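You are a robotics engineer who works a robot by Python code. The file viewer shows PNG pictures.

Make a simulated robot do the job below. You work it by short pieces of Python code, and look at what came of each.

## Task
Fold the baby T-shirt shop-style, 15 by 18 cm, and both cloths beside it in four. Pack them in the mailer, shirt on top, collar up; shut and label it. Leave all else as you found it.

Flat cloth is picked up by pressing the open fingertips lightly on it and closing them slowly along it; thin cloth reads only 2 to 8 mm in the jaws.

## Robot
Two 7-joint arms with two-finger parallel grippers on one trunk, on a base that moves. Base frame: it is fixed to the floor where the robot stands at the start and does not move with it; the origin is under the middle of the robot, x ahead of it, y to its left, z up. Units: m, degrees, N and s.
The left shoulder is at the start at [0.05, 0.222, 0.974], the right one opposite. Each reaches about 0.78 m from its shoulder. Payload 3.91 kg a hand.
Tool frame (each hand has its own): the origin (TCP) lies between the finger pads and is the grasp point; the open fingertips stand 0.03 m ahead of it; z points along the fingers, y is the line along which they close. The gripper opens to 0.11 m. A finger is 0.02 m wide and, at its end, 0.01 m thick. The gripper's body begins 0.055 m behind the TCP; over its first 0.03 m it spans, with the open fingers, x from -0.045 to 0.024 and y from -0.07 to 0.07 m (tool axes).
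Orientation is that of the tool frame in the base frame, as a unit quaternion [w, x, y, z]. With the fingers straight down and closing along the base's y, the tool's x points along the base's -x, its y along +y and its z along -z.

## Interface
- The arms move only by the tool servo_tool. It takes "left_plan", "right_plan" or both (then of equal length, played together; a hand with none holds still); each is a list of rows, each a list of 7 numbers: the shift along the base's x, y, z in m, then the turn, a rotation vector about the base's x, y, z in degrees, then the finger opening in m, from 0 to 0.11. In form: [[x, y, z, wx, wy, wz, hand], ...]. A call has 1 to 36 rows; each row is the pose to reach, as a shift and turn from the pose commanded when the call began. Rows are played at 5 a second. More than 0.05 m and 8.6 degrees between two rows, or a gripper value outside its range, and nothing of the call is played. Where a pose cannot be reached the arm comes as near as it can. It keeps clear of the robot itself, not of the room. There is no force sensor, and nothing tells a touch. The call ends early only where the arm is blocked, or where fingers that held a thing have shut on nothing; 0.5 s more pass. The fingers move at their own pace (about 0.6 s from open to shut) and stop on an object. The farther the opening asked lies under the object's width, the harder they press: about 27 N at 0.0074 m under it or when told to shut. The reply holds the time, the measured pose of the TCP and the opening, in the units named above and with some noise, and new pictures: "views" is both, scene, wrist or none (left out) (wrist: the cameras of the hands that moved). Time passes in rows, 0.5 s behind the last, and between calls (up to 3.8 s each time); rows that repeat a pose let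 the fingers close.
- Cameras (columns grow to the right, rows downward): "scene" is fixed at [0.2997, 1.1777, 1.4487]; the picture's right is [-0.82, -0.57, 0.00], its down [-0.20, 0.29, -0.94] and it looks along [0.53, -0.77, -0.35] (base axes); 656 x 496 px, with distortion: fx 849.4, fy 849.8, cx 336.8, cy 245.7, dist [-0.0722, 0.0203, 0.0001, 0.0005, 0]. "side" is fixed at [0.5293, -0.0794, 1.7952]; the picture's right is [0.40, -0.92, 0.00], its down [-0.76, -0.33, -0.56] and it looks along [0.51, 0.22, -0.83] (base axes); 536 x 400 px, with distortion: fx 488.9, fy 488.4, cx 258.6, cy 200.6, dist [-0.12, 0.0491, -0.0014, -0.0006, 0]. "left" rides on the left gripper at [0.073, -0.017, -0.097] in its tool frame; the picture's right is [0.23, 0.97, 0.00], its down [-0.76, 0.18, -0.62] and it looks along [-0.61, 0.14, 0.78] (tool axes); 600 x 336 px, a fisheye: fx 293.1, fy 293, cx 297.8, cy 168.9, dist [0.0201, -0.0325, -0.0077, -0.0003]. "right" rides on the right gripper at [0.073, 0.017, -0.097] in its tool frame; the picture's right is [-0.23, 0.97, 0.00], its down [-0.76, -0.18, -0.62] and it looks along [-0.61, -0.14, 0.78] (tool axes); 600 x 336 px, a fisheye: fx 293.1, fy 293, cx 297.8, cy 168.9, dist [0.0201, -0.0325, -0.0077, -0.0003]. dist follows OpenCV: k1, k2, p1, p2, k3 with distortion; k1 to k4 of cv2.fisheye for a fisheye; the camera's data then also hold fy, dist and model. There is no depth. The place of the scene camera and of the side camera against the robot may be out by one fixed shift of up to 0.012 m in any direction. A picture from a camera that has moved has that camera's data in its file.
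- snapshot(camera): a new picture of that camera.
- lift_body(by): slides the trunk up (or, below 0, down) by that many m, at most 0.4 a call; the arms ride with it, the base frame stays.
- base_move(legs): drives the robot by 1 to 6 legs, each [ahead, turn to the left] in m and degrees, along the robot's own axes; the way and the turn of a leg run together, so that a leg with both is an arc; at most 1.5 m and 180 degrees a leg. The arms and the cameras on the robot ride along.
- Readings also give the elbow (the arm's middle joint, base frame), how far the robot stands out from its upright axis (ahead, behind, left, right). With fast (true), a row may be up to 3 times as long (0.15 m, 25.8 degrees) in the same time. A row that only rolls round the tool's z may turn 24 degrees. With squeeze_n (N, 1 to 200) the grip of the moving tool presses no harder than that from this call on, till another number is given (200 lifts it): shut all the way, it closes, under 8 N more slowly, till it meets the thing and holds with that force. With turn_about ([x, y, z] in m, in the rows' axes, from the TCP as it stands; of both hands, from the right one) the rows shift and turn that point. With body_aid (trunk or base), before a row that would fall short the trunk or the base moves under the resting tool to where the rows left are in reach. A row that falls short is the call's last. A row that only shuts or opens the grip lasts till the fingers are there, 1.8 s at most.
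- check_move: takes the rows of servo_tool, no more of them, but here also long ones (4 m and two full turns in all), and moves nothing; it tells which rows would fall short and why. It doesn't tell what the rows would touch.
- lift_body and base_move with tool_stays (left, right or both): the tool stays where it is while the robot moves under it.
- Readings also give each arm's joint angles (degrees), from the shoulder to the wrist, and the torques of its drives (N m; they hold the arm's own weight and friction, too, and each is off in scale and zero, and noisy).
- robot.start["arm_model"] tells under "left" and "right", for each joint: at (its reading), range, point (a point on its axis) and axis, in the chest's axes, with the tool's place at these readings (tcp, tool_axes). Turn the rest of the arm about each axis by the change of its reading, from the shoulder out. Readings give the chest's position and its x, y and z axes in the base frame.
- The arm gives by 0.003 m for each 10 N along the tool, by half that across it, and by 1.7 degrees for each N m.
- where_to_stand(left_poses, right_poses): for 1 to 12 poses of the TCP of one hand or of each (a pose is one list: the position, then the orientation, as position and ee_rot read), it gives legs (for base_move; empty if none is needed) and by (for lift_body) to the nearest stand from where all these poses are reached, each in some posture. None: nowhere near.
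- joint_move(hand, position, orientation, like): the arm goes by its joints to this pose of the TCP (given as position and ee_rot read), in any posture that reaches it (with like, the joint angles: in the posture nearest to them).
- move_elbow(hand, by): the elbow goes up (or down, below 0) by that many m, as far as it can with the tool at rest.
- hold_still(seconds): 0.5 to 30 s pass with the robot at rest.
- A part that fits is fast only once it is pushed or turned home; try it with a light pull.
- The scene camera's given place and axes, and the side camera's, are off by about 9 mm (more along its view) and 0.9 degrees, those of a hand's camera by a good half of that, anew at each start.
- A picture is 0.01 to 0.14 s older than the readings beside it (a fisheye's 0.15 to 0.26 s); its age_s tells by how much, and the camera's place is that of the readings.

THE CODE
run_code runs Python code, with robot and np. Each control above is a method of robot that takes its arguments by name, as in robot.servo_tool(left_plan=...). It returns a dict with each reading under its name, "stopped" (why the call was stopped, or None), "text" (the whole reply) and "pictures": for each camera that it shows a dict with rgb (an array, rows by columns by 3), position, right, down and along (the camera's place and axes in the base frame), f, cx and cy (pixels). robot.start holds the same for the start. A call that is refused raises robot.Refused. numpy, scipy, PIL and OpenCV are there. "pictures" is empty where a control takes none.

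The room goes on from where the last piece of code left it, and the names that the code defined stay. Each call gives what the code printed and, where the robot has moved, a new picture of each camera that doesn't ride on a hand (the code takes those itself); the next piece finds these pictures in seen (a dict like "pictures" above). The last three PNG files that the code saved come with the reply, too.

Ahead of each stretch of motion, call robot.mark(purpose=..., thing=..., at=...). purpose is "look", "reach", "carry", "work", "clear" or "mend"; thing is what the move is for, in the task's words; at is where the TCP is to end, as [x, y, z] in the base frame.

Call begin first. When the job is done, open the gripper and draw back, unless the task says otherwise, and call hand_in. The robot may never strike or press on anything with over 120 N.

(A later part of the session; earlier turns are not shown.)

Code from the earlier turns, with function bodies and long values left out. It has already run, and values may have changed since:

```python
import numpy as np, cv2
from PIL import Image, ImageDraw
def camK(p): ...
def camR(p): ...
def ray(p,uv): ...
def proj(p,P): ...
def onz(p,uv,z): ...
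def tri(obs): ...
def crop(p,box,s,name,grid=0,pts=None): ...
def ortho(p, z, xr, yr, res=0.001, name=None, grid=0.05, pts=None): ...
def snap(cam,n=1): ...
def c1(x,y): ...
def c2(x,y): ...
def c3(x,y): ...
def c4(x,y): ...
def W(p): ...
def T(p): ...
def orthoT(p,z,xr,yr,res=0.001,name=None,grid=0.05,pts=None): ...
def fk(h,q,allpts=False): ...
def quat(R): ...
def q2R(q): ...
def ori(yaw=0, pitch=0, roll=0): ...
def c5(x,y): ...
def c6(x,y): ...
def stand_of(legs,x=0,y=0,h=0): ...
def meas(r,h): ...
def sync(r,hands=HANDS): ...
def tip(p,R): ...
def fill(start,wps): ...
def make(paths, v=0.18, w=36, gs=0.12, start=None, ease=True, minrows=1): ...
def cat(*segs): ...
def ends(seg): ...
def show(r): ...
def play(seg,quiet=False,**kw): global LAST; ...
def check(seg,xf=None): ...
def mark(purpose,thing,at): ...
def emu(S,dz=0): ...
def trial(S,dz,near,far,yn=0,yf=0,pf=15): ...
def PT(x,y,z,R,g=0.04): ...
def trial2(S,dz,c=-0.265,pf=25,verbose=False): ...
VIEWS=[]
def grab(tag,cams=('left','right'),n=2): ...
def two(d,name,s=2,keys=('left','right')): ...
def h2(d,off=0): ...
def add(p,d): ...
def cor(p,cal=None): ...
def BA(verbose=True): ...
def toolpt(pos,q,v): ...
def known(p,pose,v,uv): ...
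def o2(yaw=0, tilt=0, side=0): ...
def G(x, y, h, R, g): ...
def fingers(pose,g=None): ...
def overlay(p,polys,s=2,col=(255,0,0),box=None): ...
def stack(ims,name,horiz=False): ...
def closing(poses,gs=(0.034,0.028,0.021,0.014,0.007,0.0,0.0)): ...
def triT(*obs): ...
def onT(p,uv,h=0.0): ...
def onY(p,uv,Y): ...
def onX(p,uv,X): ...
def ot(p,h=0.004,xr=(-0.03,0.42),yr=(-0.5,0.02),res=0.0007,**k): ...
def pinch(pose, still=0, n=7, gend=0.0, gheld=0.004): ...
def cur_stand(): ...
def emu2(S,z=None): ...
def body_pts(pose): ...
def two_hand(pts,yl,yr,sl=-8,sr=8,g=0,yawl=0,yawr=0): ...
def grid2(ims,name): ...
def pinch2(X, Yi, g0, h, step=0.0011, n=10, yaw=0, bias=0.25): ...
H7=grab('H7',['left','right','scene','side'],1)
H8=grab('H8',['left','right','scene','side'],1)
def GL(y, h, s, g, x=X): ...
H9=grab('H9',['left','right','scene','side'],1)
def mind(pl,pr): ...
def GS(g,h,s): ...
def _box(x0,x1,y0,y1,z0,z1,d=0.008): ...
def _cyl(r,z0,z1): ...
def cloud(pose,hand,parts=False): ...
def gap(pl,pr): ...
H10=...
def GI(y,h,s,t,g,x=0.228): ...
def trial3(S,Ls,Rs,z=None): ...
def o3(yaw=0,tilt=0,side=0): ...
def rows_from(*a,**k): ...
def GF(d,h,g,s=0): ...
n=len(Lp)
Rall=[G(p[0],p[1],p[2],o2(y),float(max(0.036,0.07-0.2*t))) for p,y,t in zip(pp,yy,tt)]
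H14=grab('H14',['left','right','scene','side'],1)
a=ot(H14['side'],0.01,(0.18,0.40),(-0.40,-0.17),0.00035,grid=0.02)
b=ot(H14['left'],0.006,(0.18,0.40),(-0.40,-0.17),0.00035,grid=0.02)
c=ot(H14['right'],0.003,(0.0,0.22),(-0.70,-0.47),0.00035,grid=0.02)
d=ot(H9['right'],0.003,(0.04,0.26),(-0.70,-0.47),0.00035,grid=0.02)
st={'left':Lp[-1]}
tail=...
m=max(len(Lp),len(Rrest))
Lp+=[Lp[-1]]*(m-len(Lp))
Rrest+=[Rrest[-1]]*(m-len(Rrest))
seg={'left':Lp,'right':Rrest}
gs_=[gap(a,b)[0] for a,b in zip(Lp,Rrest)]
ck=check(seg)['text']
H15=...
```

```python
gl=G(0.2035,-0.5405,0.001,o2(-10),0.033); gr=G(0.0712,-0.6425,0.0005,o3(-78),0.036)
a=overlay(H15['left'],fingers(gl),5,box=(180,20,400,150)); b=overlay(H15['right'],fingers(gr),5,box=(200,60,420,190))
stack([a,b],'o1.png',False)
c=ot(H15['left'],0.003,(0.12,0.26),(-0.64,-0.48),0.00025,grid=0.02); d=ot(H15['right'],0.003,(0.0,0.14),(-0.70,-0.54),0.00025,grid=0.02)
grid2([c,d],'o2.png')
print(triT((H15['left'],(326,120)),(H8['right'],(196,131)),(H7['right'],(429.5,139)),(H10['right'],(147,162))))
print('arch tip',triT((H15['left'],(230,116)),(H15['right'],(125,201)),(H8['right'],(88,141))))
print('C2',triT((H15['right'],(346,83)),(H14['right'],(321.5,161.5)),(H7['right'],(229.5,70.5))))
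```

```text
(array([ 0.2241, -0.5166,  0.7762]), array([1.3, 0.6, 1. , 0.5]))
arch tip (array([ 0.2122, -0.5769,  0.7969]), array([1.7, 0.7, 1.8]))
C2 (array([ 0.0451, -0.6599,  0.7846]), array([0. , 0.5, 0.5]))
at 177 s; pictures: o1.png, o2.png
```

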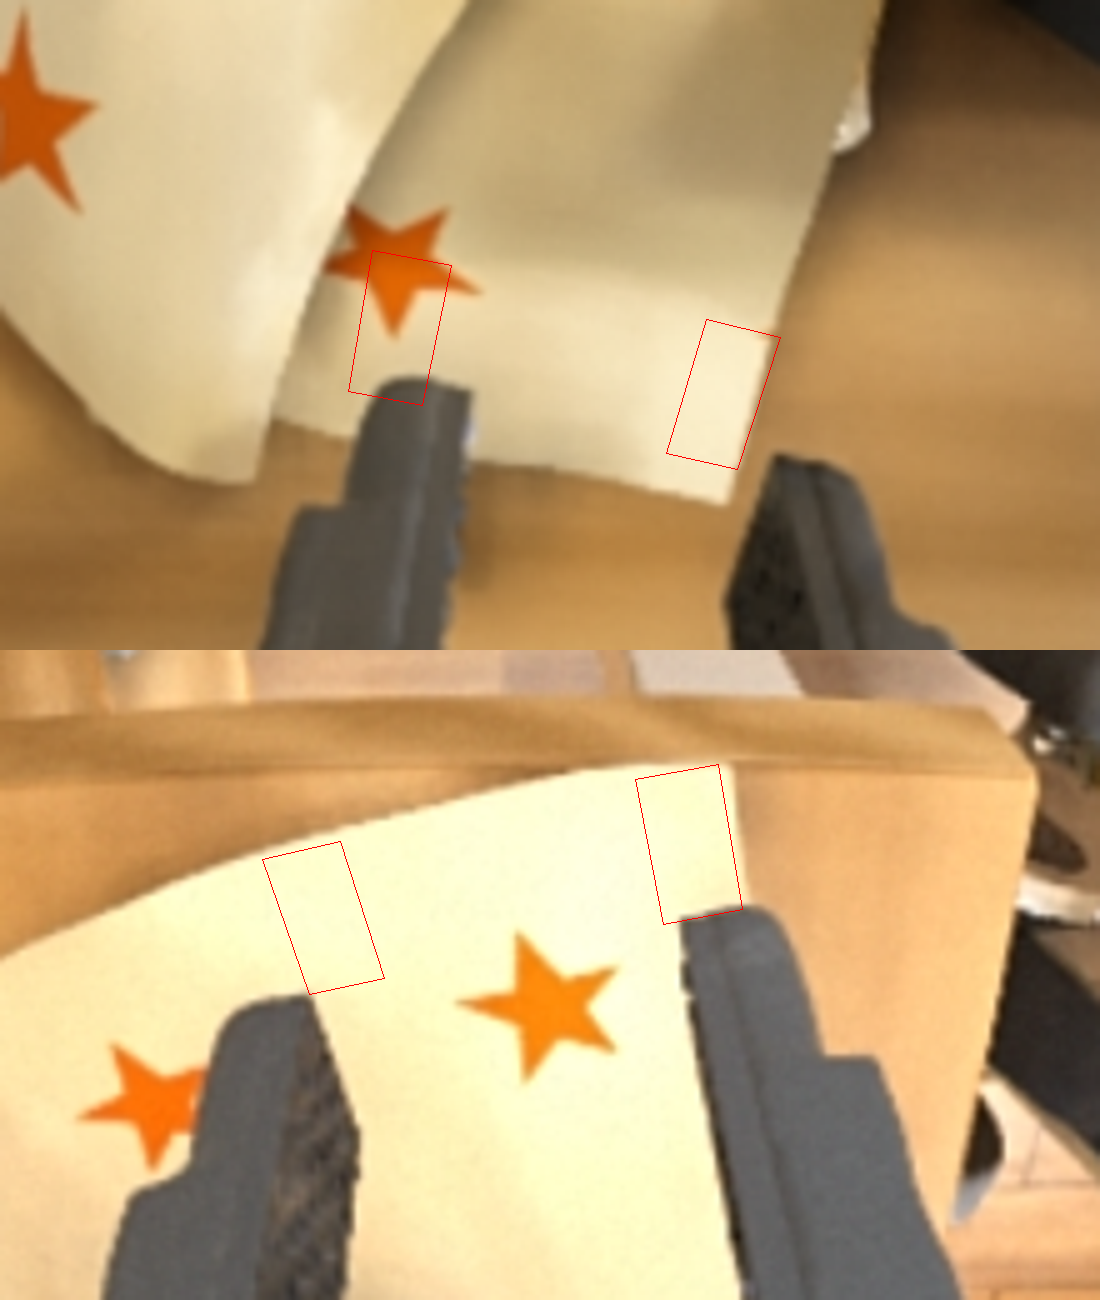

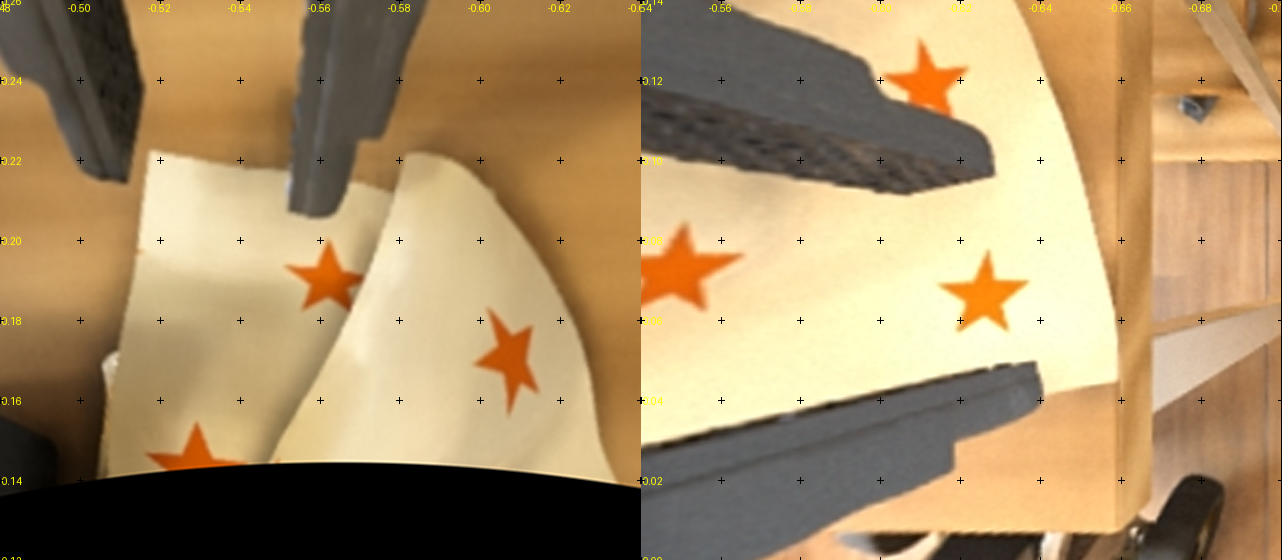

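```python
Rl=o2(-9); Rr=o3(-78)
gl=G(0.2068,-0.5428,0.001,Rl,0.035); gr=G(0.0718,-0.642,0.0005,Rr,0.036)
Lp=[G(0.205,-0.540,0.028,Rl,0.035),G(0.2068,-0.5428,0.013,Rl,0.035),G(0.2068,-0.5428,0.004,Rl,0.035),gl,gl]+pinch(gl,-1,9)
Rp=[G(0.0715,-0.642,0.025,Rr,0.036),G(0.0718,-0.642,0.012,Rr,0.036),G(0.0718,-0.642,0.004,Rr,0.036),gr,gr]+pinch(gr,-1,9)
seg={'left':Lp,'right':Rp}
gs_=[gap(a,b)[0] for a,b in zip(Lp,Rp)]; ck=check(seg)['text']; print(gs_,ck,gap(Lp[-1],Rp[-1]))
```

```text
[0.0351, 0.0332, 0.0332, 0.0332, 0.0332, 0.0305, 0.0278, 0.0251, 0.0225, 0.02, 0.0175, 0.0151, 0.013, 0.0105, 0.0105] every row is in reach (0.0105, 'cam', 'block')
at 177 s; pictures: scene, side
```

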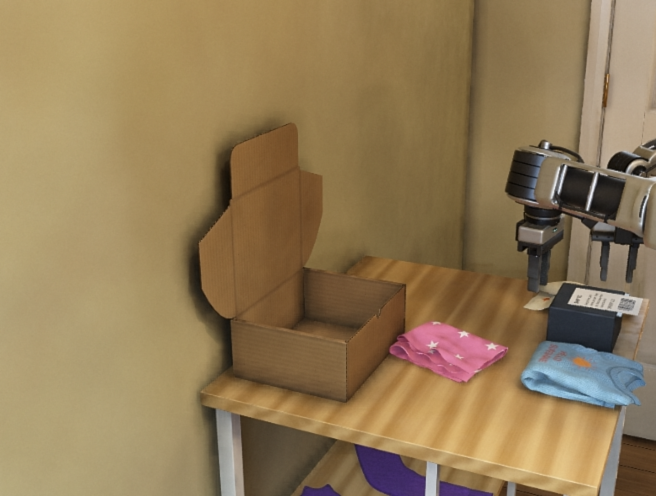

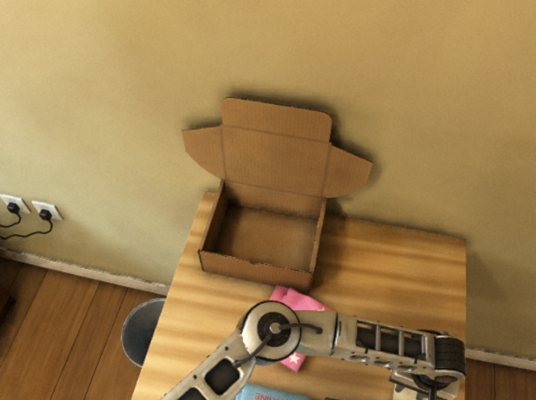

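```python
Lp=Lp[:5]+pinch(gl,-0.3,9); Rp=Rp[:5]+pinch(gr,-0.3,9)
seg={'left':Lp,'right':Rp}
gs_=[gap(a,b)[0] for a,b in zip(Lp,Rp)]; ck=check(seg)['text']; print(gs_,ck)
if min(gs_)>0.02 and ck.startswith('every'):
    mark('reach','cream cloth',[0.206,-0.547,0.81])
    r=play(seg)
    H16=grab('H16',['left','right'],1)
    two(H16,'h16a.png',2,('left','right'))
```

```text
[0.0351, 0.0332, 0.0332, 0.0332, 0.0332, 0.0324, 0.0316, 0.0307, 0.0299, 0.0291, 0.0283, 0.0275, 0.0267, 0.0258, 0.0258] every row is in reach
left tcp [ 0.2062 -0.5476  0.8126] tip [ 0.2062 -0.5476  0.7826] err mm [ 0.1 -0.2  2.6] 0.1deg grip 0.0026 q [84.4, -13.7, -107.3, 50.3, 96.0, -74.3, 73.0] tau [7.8, -1.68, 0.97, -0.85, 0.21, 0.14, -0.11]
right tcp [ 0.0762 -0.6407  0.8118] tip [ 0.0762 -0.6408  0.7818] err mm [-0.3  0.3  2.3] 0.2deg grip 0.0026 q [93.5, 55.9, -116.9, 115.7, -99.2, 67.7, 121.2] tau [4.69, 0.4, 2.16, 1.2, -0.27, -0.05, 0.0]
t 182.4 stopped None chest [-0.2098 -0.2988  1.112 ]
at 182 s; pictures: scene, side, h16a.png
```

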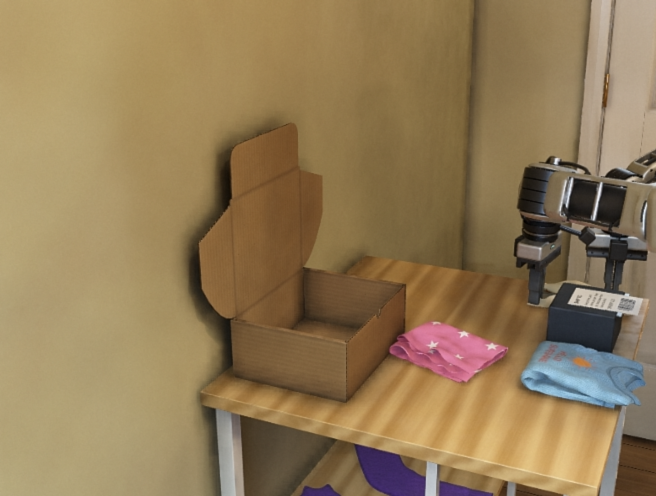

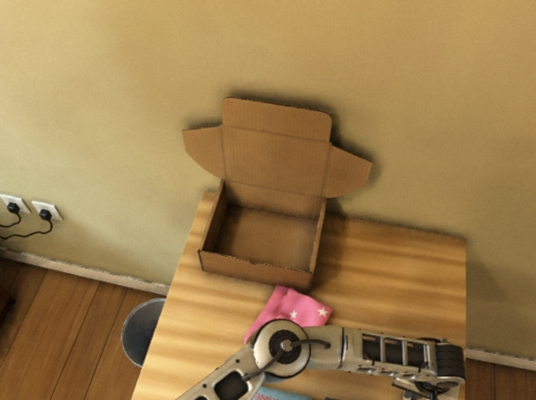

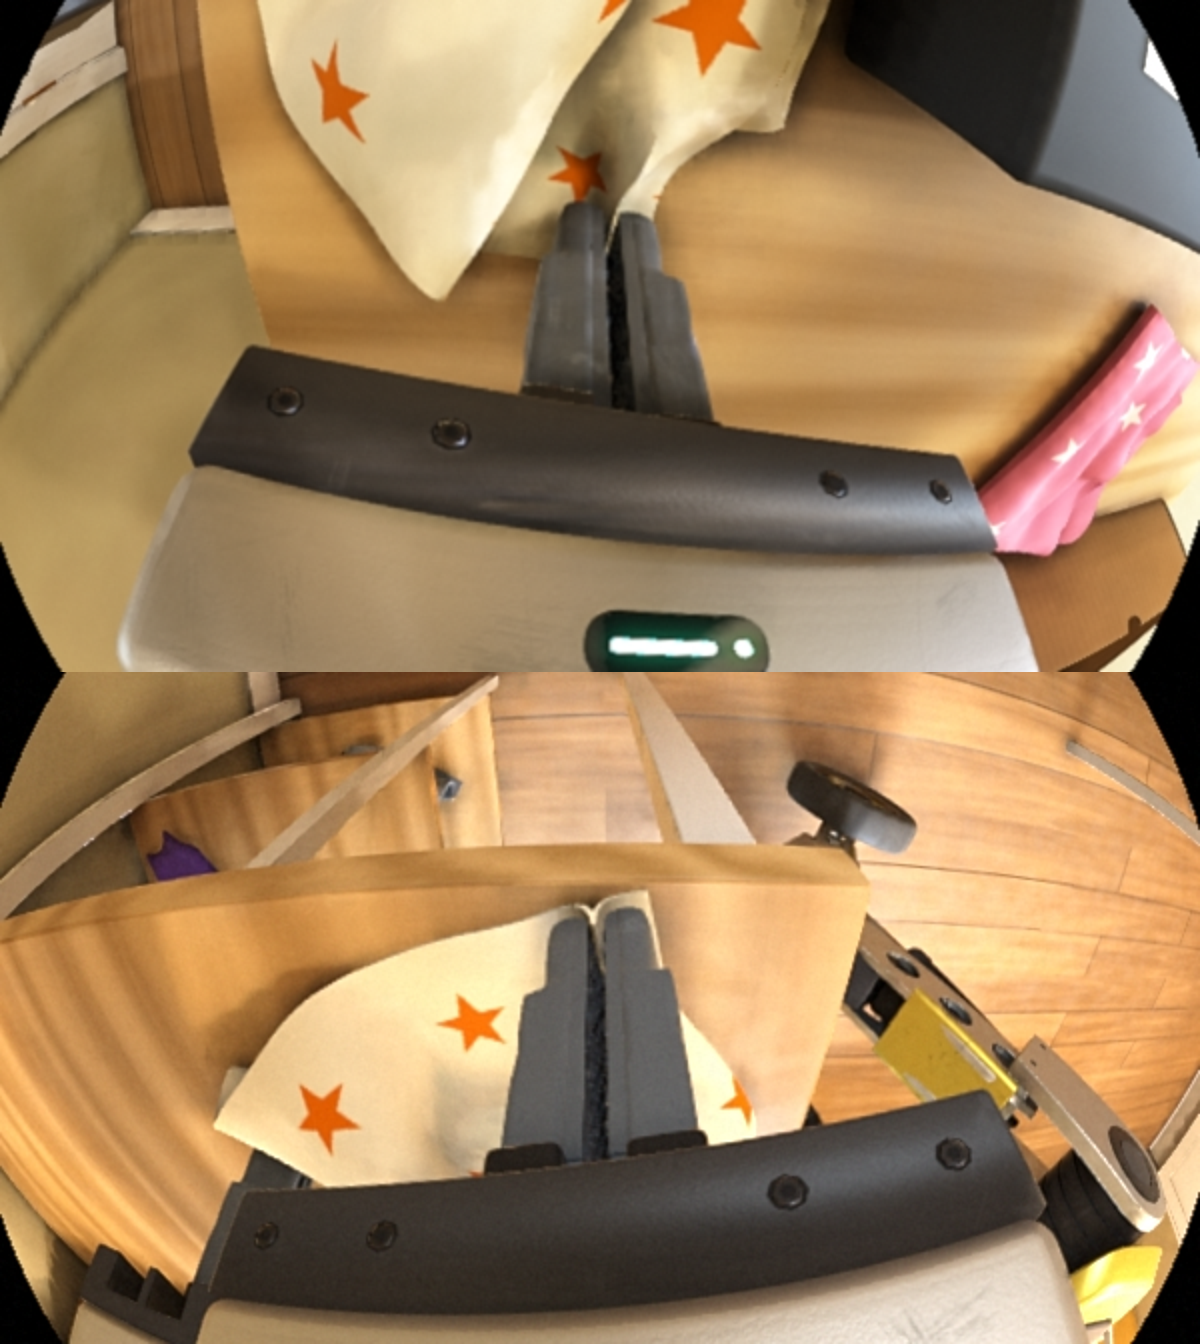

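```python
Lw=[G(0.215,-0.54,0.04,o2(-9,3,-2),0),G(0.25,-0.50,0.13,o2(-12,14,-6),0),G(0.29,-0.465,0.23,o2(-6,26,-8),0),G(0.315,-0.452,0.305,o2(0,32,-8),0)]
Rw=[G(0.082,-0.645,0.04,o3(-74,3,2),0),G(0.15,-0.648,0.13,o3(-48,14,6),0),G(0.245,-0.64,0.23,o3(-18,26,8),0),G(0.315,-0.632,0.305,o3(0,32,8),0)]
seg=make({'left':Lw,'right':Rw},v=0.16,w=36)
gs_=[gap(a,b)[0] for a,b in zip(seg['left'],seg['right'])]; ck=check(seg)['text']
tp=lambda q:q[0]+0.03*q[1][:,2]
print(len(gs_),gs_,ck,[round(float(np.linalg.norm(tp(a)-tp(b))),3) for a,b in zip(seg['left'],seg['right'])])
if min(gs_)>0.02 and ck.startswith('every'):
    mark('work','cream cloth',[0.30,-0.45,1.11])
    r=play(seg)
    H17=grab('H17',['left','right','scene','side'],1)
    two(H17,'h17a.png',2,('left','right'))
    crop(H17['scene'],(360,60,600,340),4,'h17c.png',grid=20)
```

```text
14 [0.0305, 0.0397, 0.0498, 0.0606, 0.0615, 0.0642, 0.0675, 0.0708, 0.0743, 0.0777, 0.0803, 0.0831, 0.0861, 0.0876] every row is in reach [0.164, 0.17, 0.174, 0.176, 0.177, 0.179, 0.18, 0.181, 0.181, 0.181, 0.18, 0.18, 0.18, 0.18]
left tcp [ 0.2989 -0.4488  1.1162] tip [ 0.3148 -0.4523  1.091 ] err mm [-0.2 -0.3  0.4] 0.2deg grip 0.0026 q [121.8, 12.1, -101.4, 83.2, 89.5, -81.3, 90.9] tau [9.42, 0.45, 2.73, -2.75, -0.37, 0.11, 0.03]
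right tcp [ 0.2988 -0.6362  1.1164] tip [ 0.3147 -0.6327  1.0912] err mm [-0.3 -0.6  0.6] 0.3deg grip 0.0026 q [112.4, 37.9, -93.8, 79.2, -81.4, 70.9, 27.2] tau [8.14, -0.36, 3.5, -0.52, -0.22, -0.31, -0.09]
t 185.7 stopped None chest [-0.2091 -0.2994  1.1131]
at 187 s; pictures: scene, side, h17a.png, h17c.png
```

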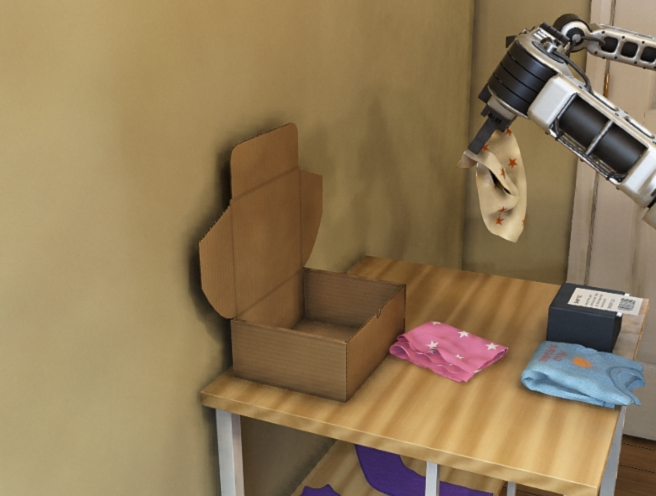

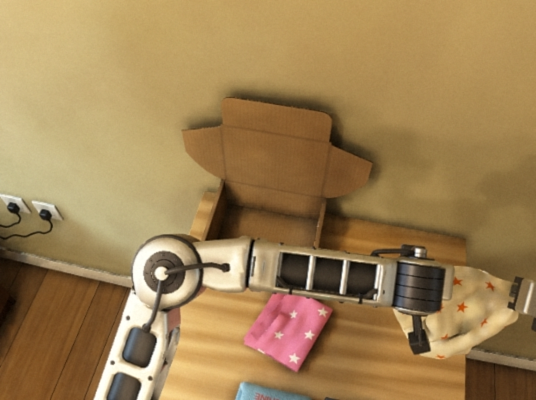

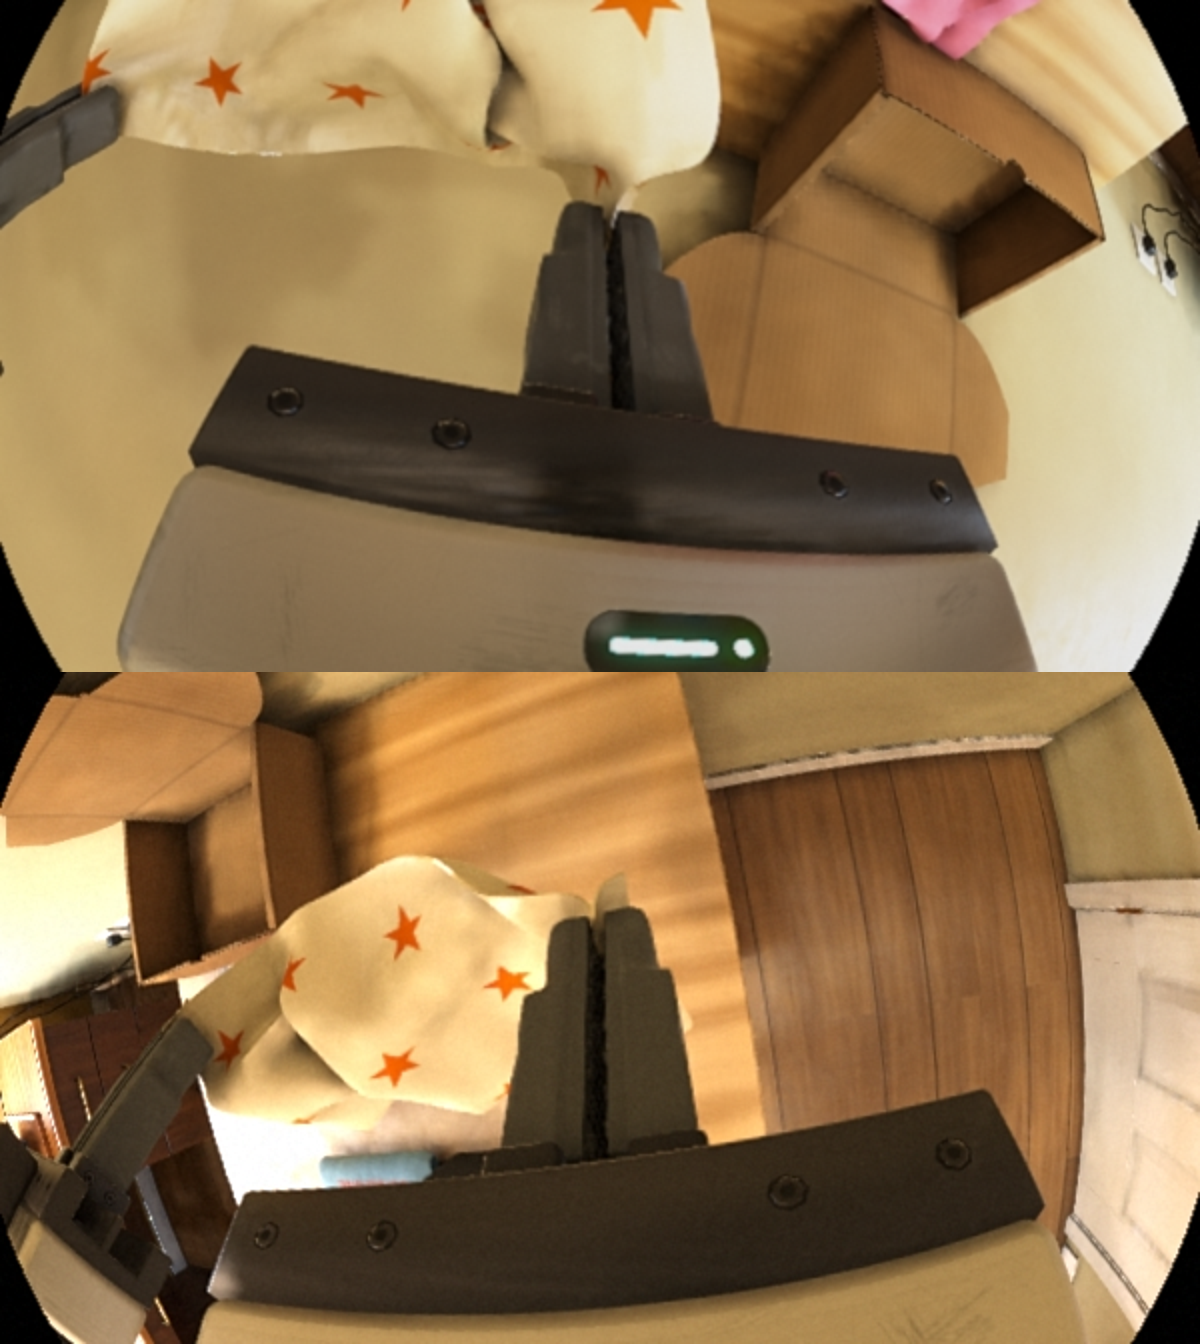

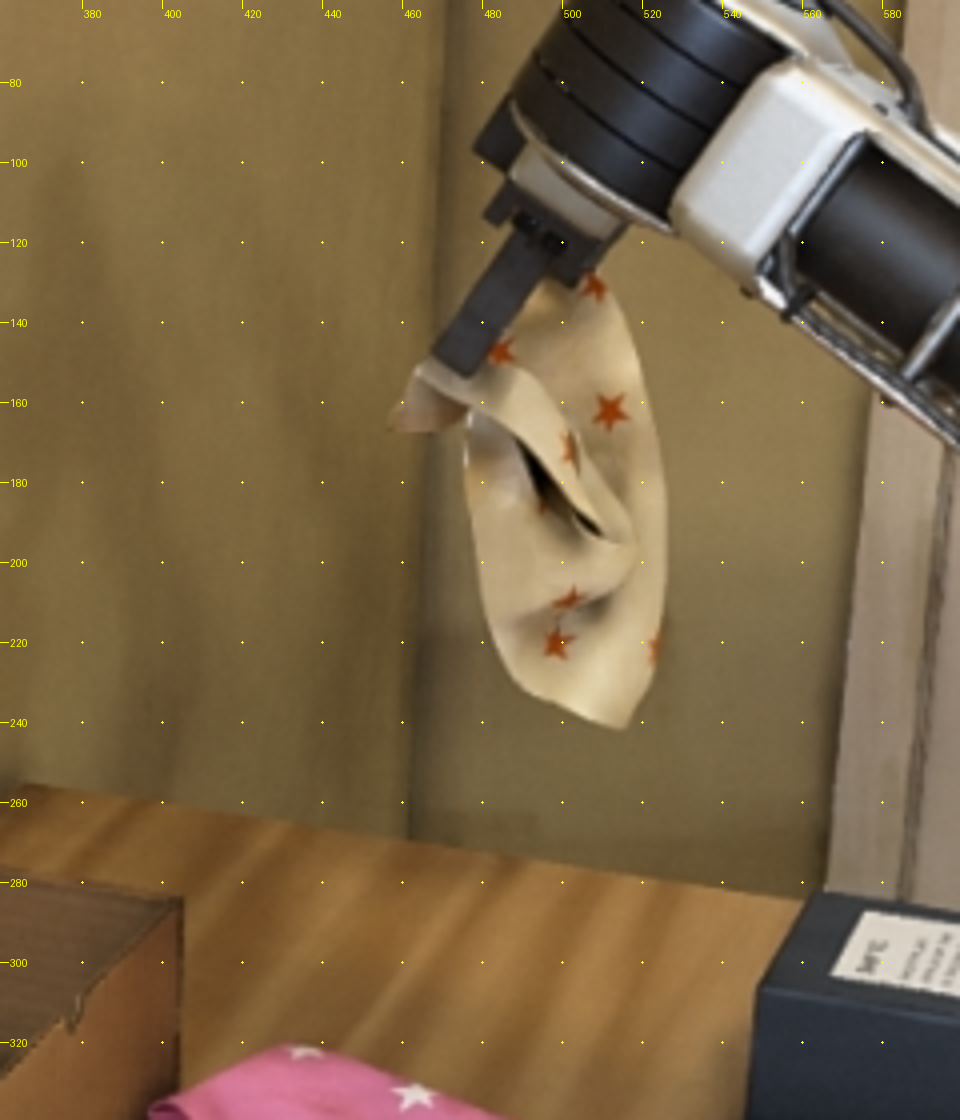

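```python
H17=grab('H17b',['left','right','scene','side'],3)
a=crop(H17['side'],(370,240,536,380),7,'k1.png',grid=10)
b=crop(H17['scene'],(440,115,545,250),8,'k2.png',grid=10)
a=Image.fromarray(H17['right']['rgb']).crop((70,70,370,260)).resize((1200,760),Image.BICUBIC)
b=Image.fromarray(H17['left']['rgb']).crop((30,0,390,130)).resize((1260,455),Image.BICUBIC)
stack([a,b],'k3.png',False)
```

```text
at 187 s; pictures: k1.png, k2.png, k3.png
```

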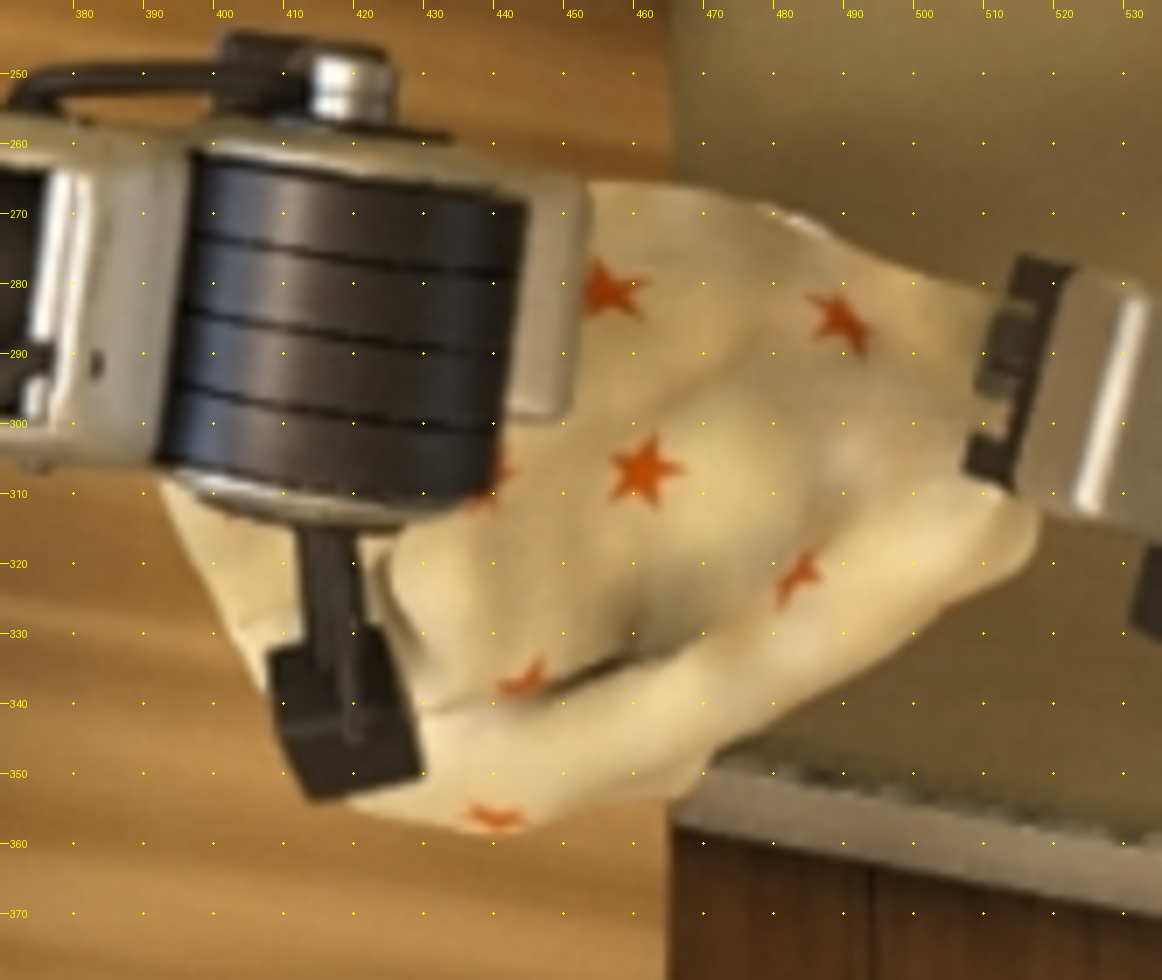

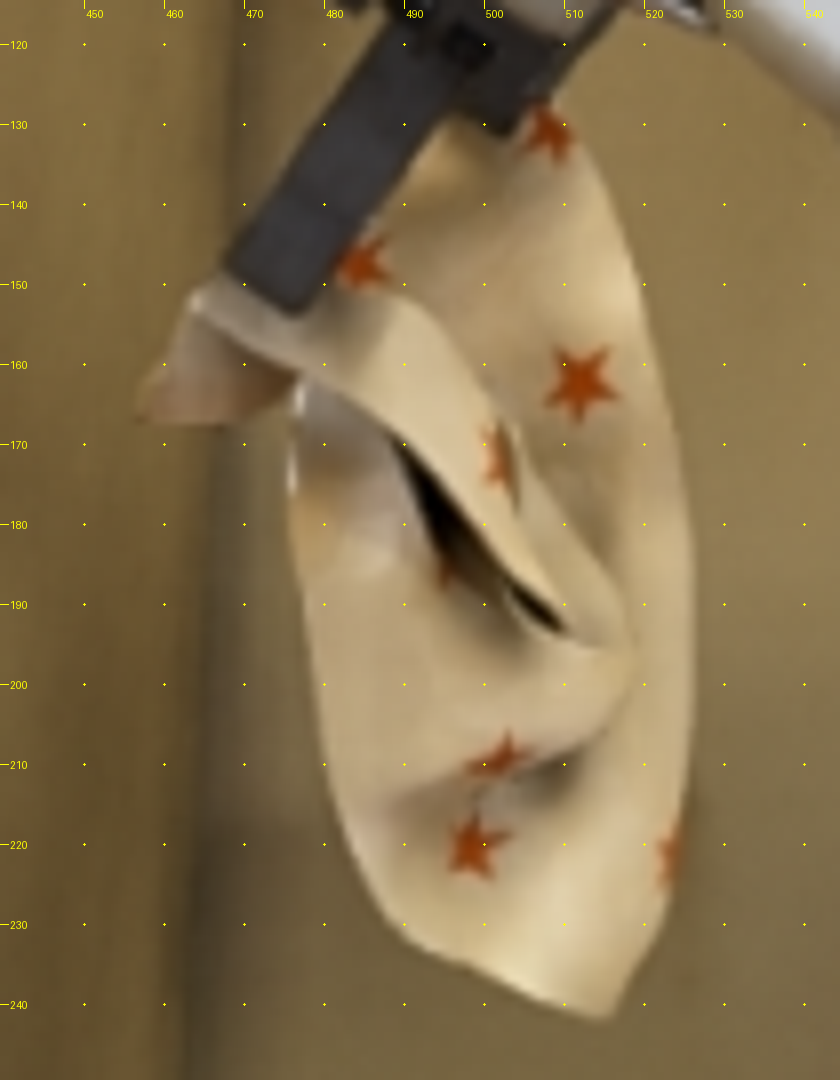

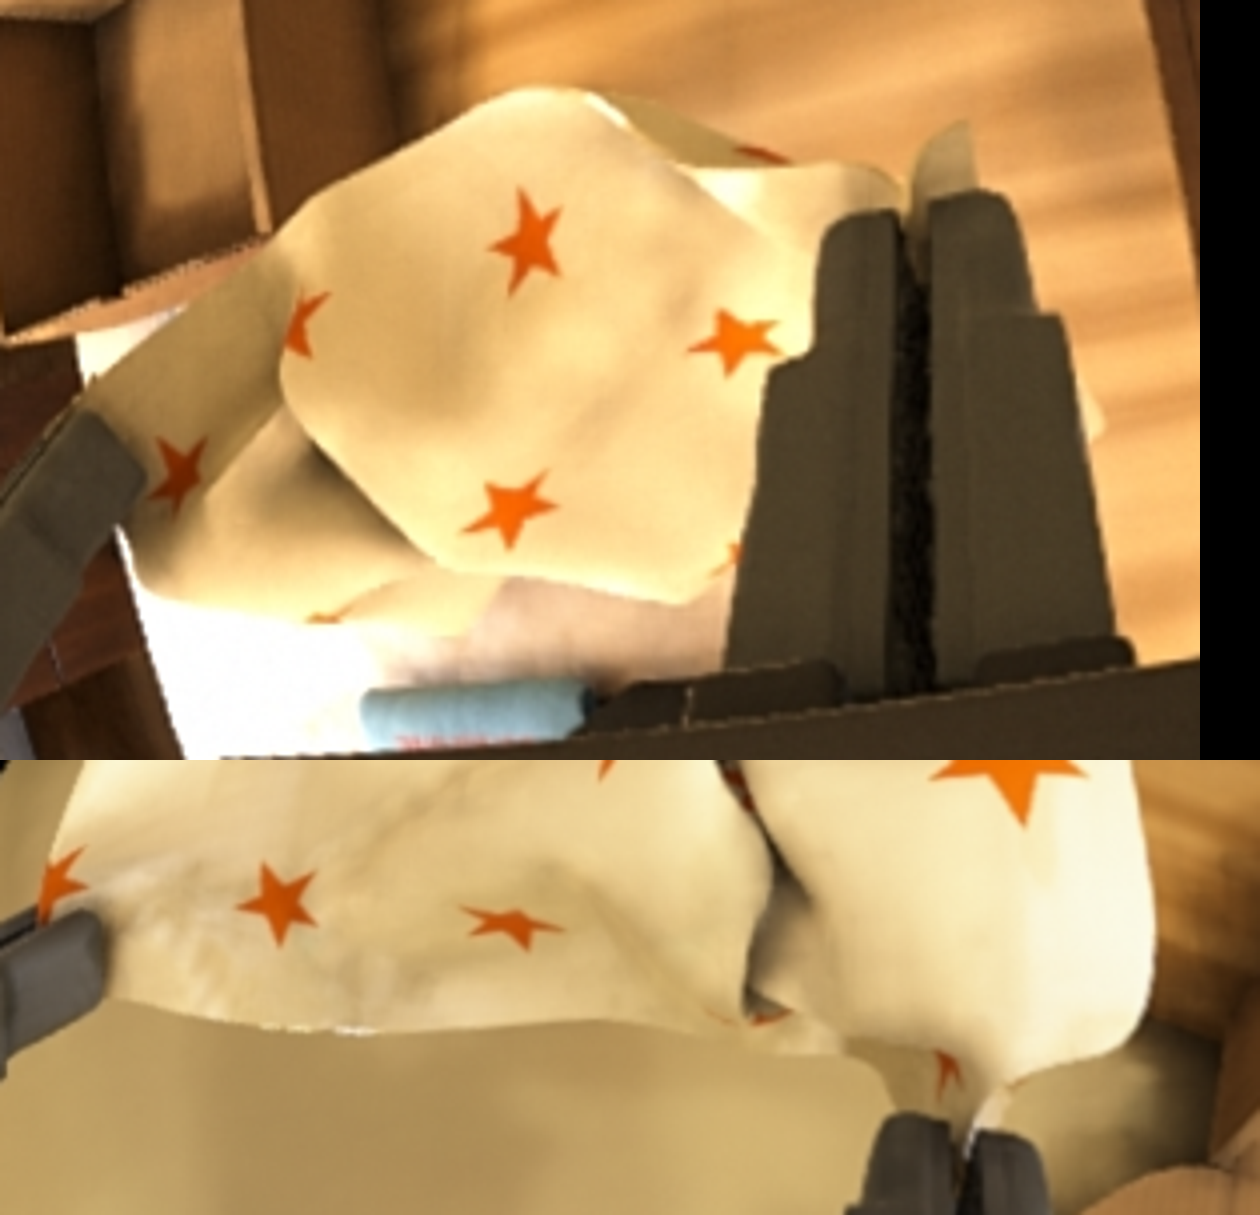

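```python
seg=make({'left':[G(0.315,-0.432,0.305,o2(0,40,-10),0)],'right':[G(0.315,-0.640,0.305,o3(0,40,10),0)]},v=0.06,w=20)
print(len(seg['left']),check(seg)['text'])
r=play(seg)
H18=grab('H18',['left','right','scene','side'],2)
def hangpics(H):
    a=Image.fromarray(H['side']['rgb']).crop((360,240,536,380)).resize((704,560),Image.BICUBIC)
    b=Image.fromarray(H['scene']['rgb']).crop((430,100,560,310)).resize((520,840),Image.BICUBIC)
    stack([a,b],'k1.png',True)
    two(H,'k2.png',2)
hangpics(H18)
```

```text
4 every row is in reach
left tcp [ 0.2958 -0.428   1.1149] tip [ 0.3152 -0.432   1.0923] err mm [ 0.1 -0.   0.2] 0.2deg grip 0.0026 q [124.0, 16.7, -103.8, 94.7, 81.1, -79.2, 100.2] tau [8.96, -0.16, 2.51, -3.33, -0.27, -0.06, -0.13]
right tcp [ 0.2951 -0.6439  1.1145] tip [ 0.3144 -0.64    1.0919] err mm [-0.7  0.1 -0.2] 0.3deg grip 0.0026 q [110.9, 44.2, -93.3, 87.4, -86.4, 62.2, 31.5] tau [7.76, 0.05, 3.52, 0.0, -0.35, -0.4, -0.09]
t 188.5 stopped None chest [-0.209  -0.2993  1.1131]
at 191 s; pictures: scene, side, k1.png, k2.png
```

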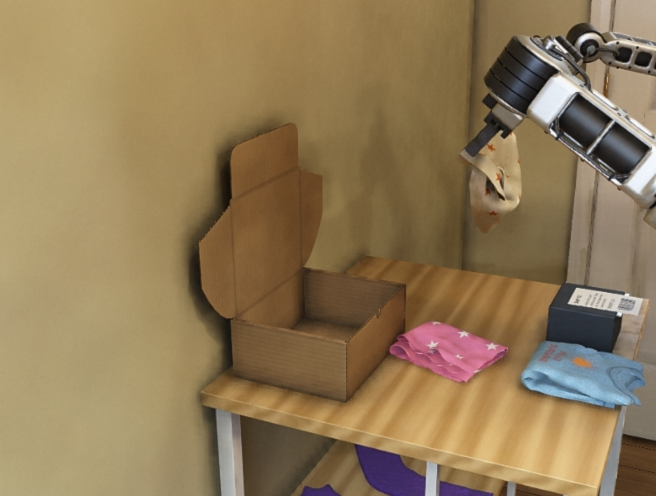

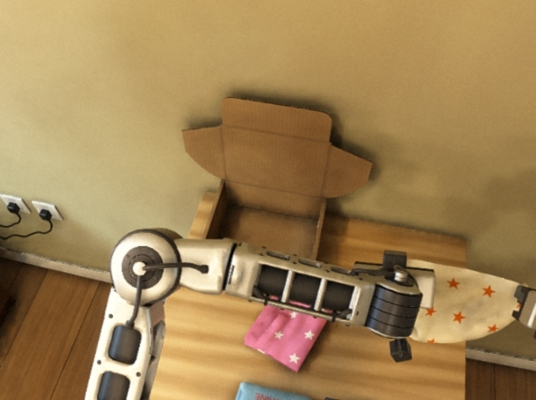

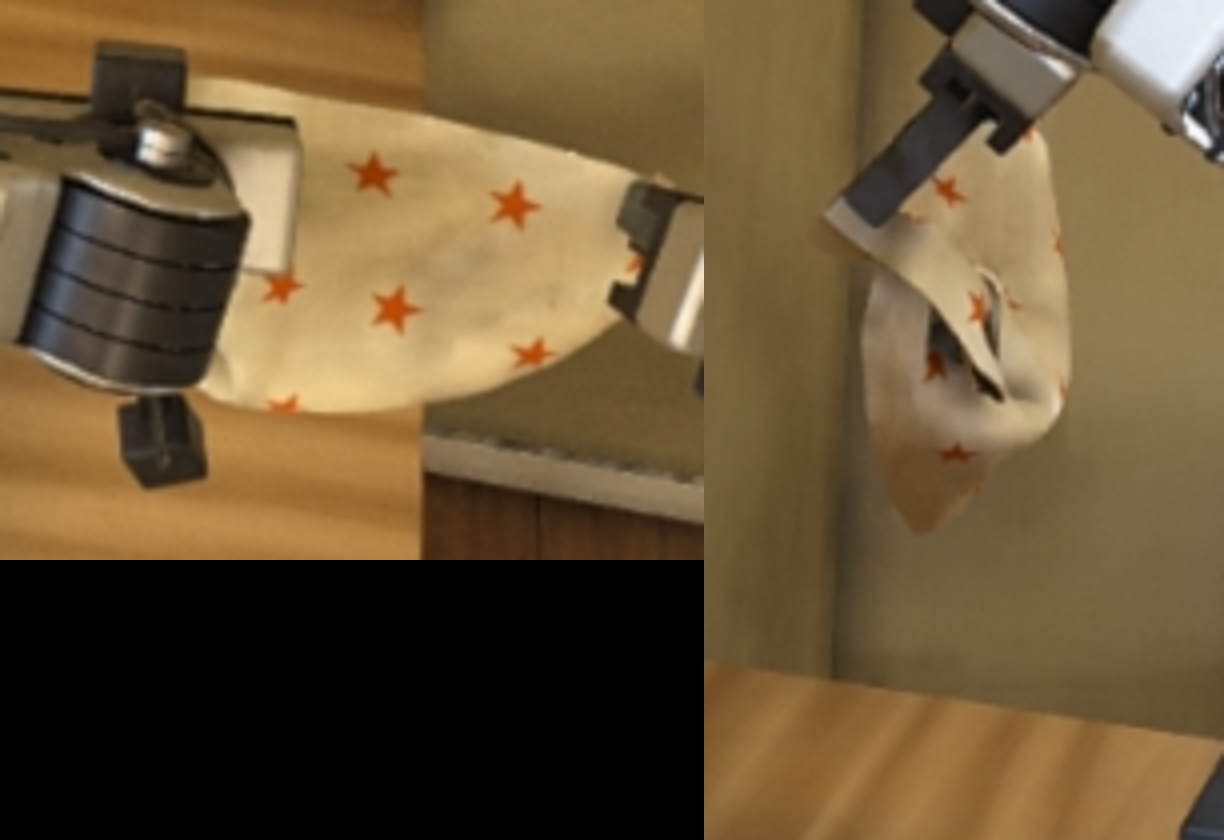

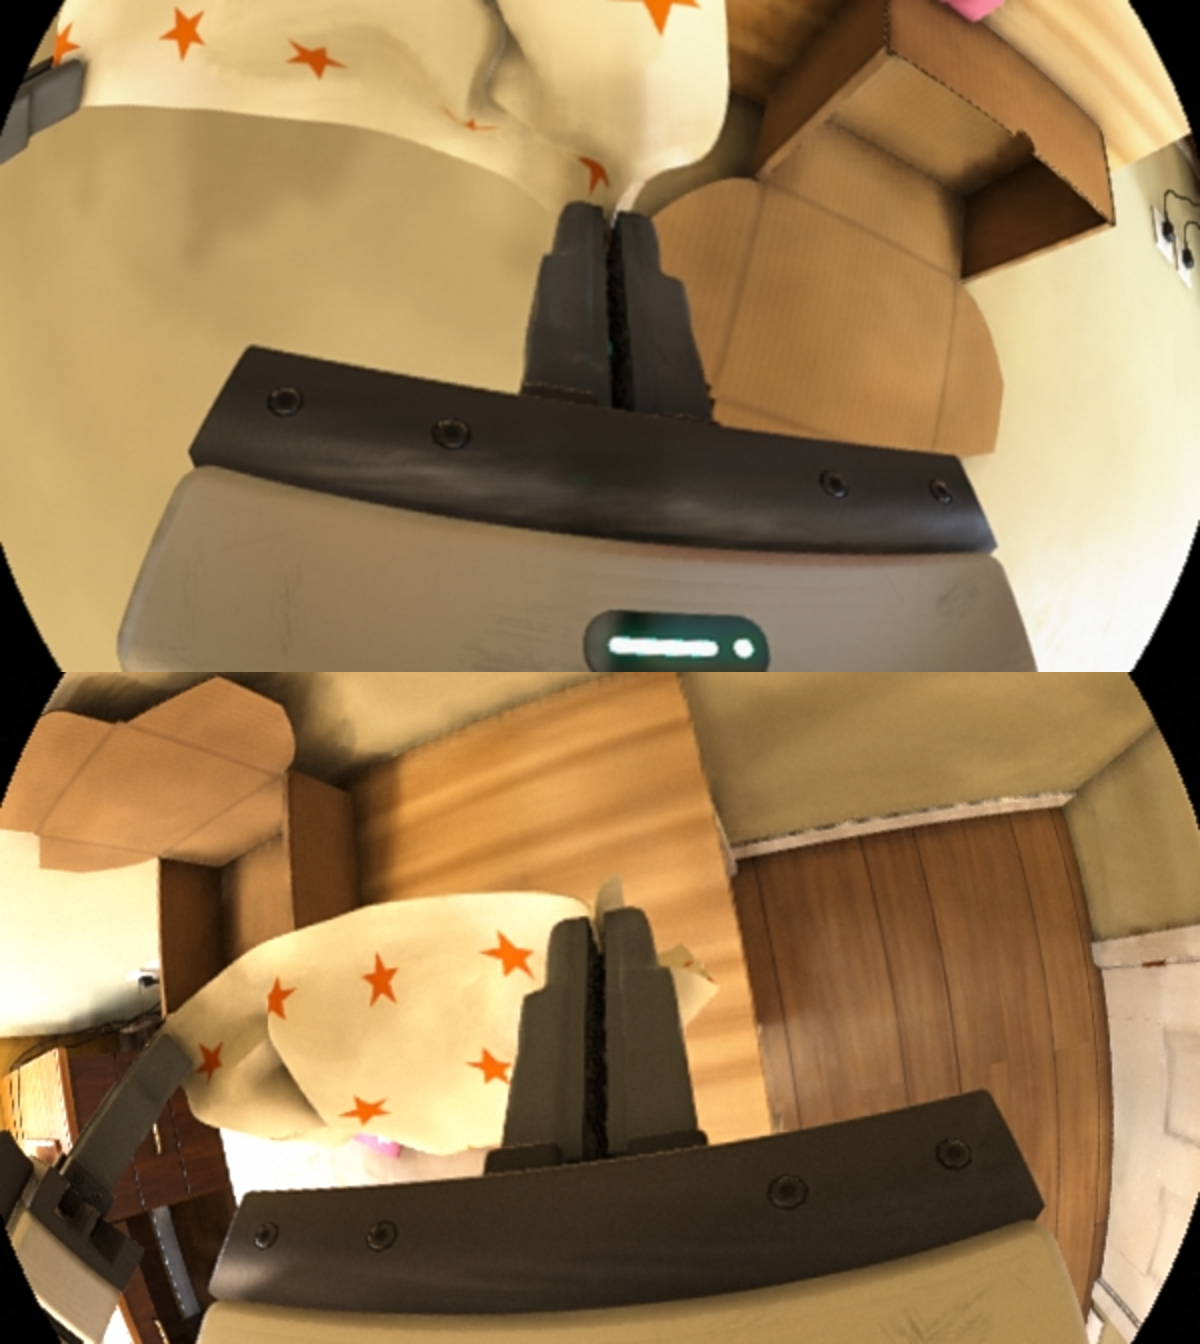

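```python
H18=grab('H18b',['left','right','scene'],4)
crop(H18['scene'],(450,125,535,240),10,'k1.png',grid=10)
from PIL import ImageOps
a=ImageOps.autocontrast(Image.fromarray(H18['left']['rgb']).crop((170,0,380,120)).resize((1260,720),Image.BICUBIC))
b=Image.fromarray(H18['right']['rgb']).crop((70,100,380,250)).resize((1240,600),Image.BICUBIC)
stack([a,b],'k2.png',False)
ims=[Image.fromarray(p['rgb']).resize((900,504)) for p in VIEWS if p['tag'] in('pinkturn','prepink','reopen','preB') and p['cam'] in('right',)]
grid2(ims[:4],'k3.png')
```

```text
at 191 s; pictures: k1.png, k2.png, k3.png
```

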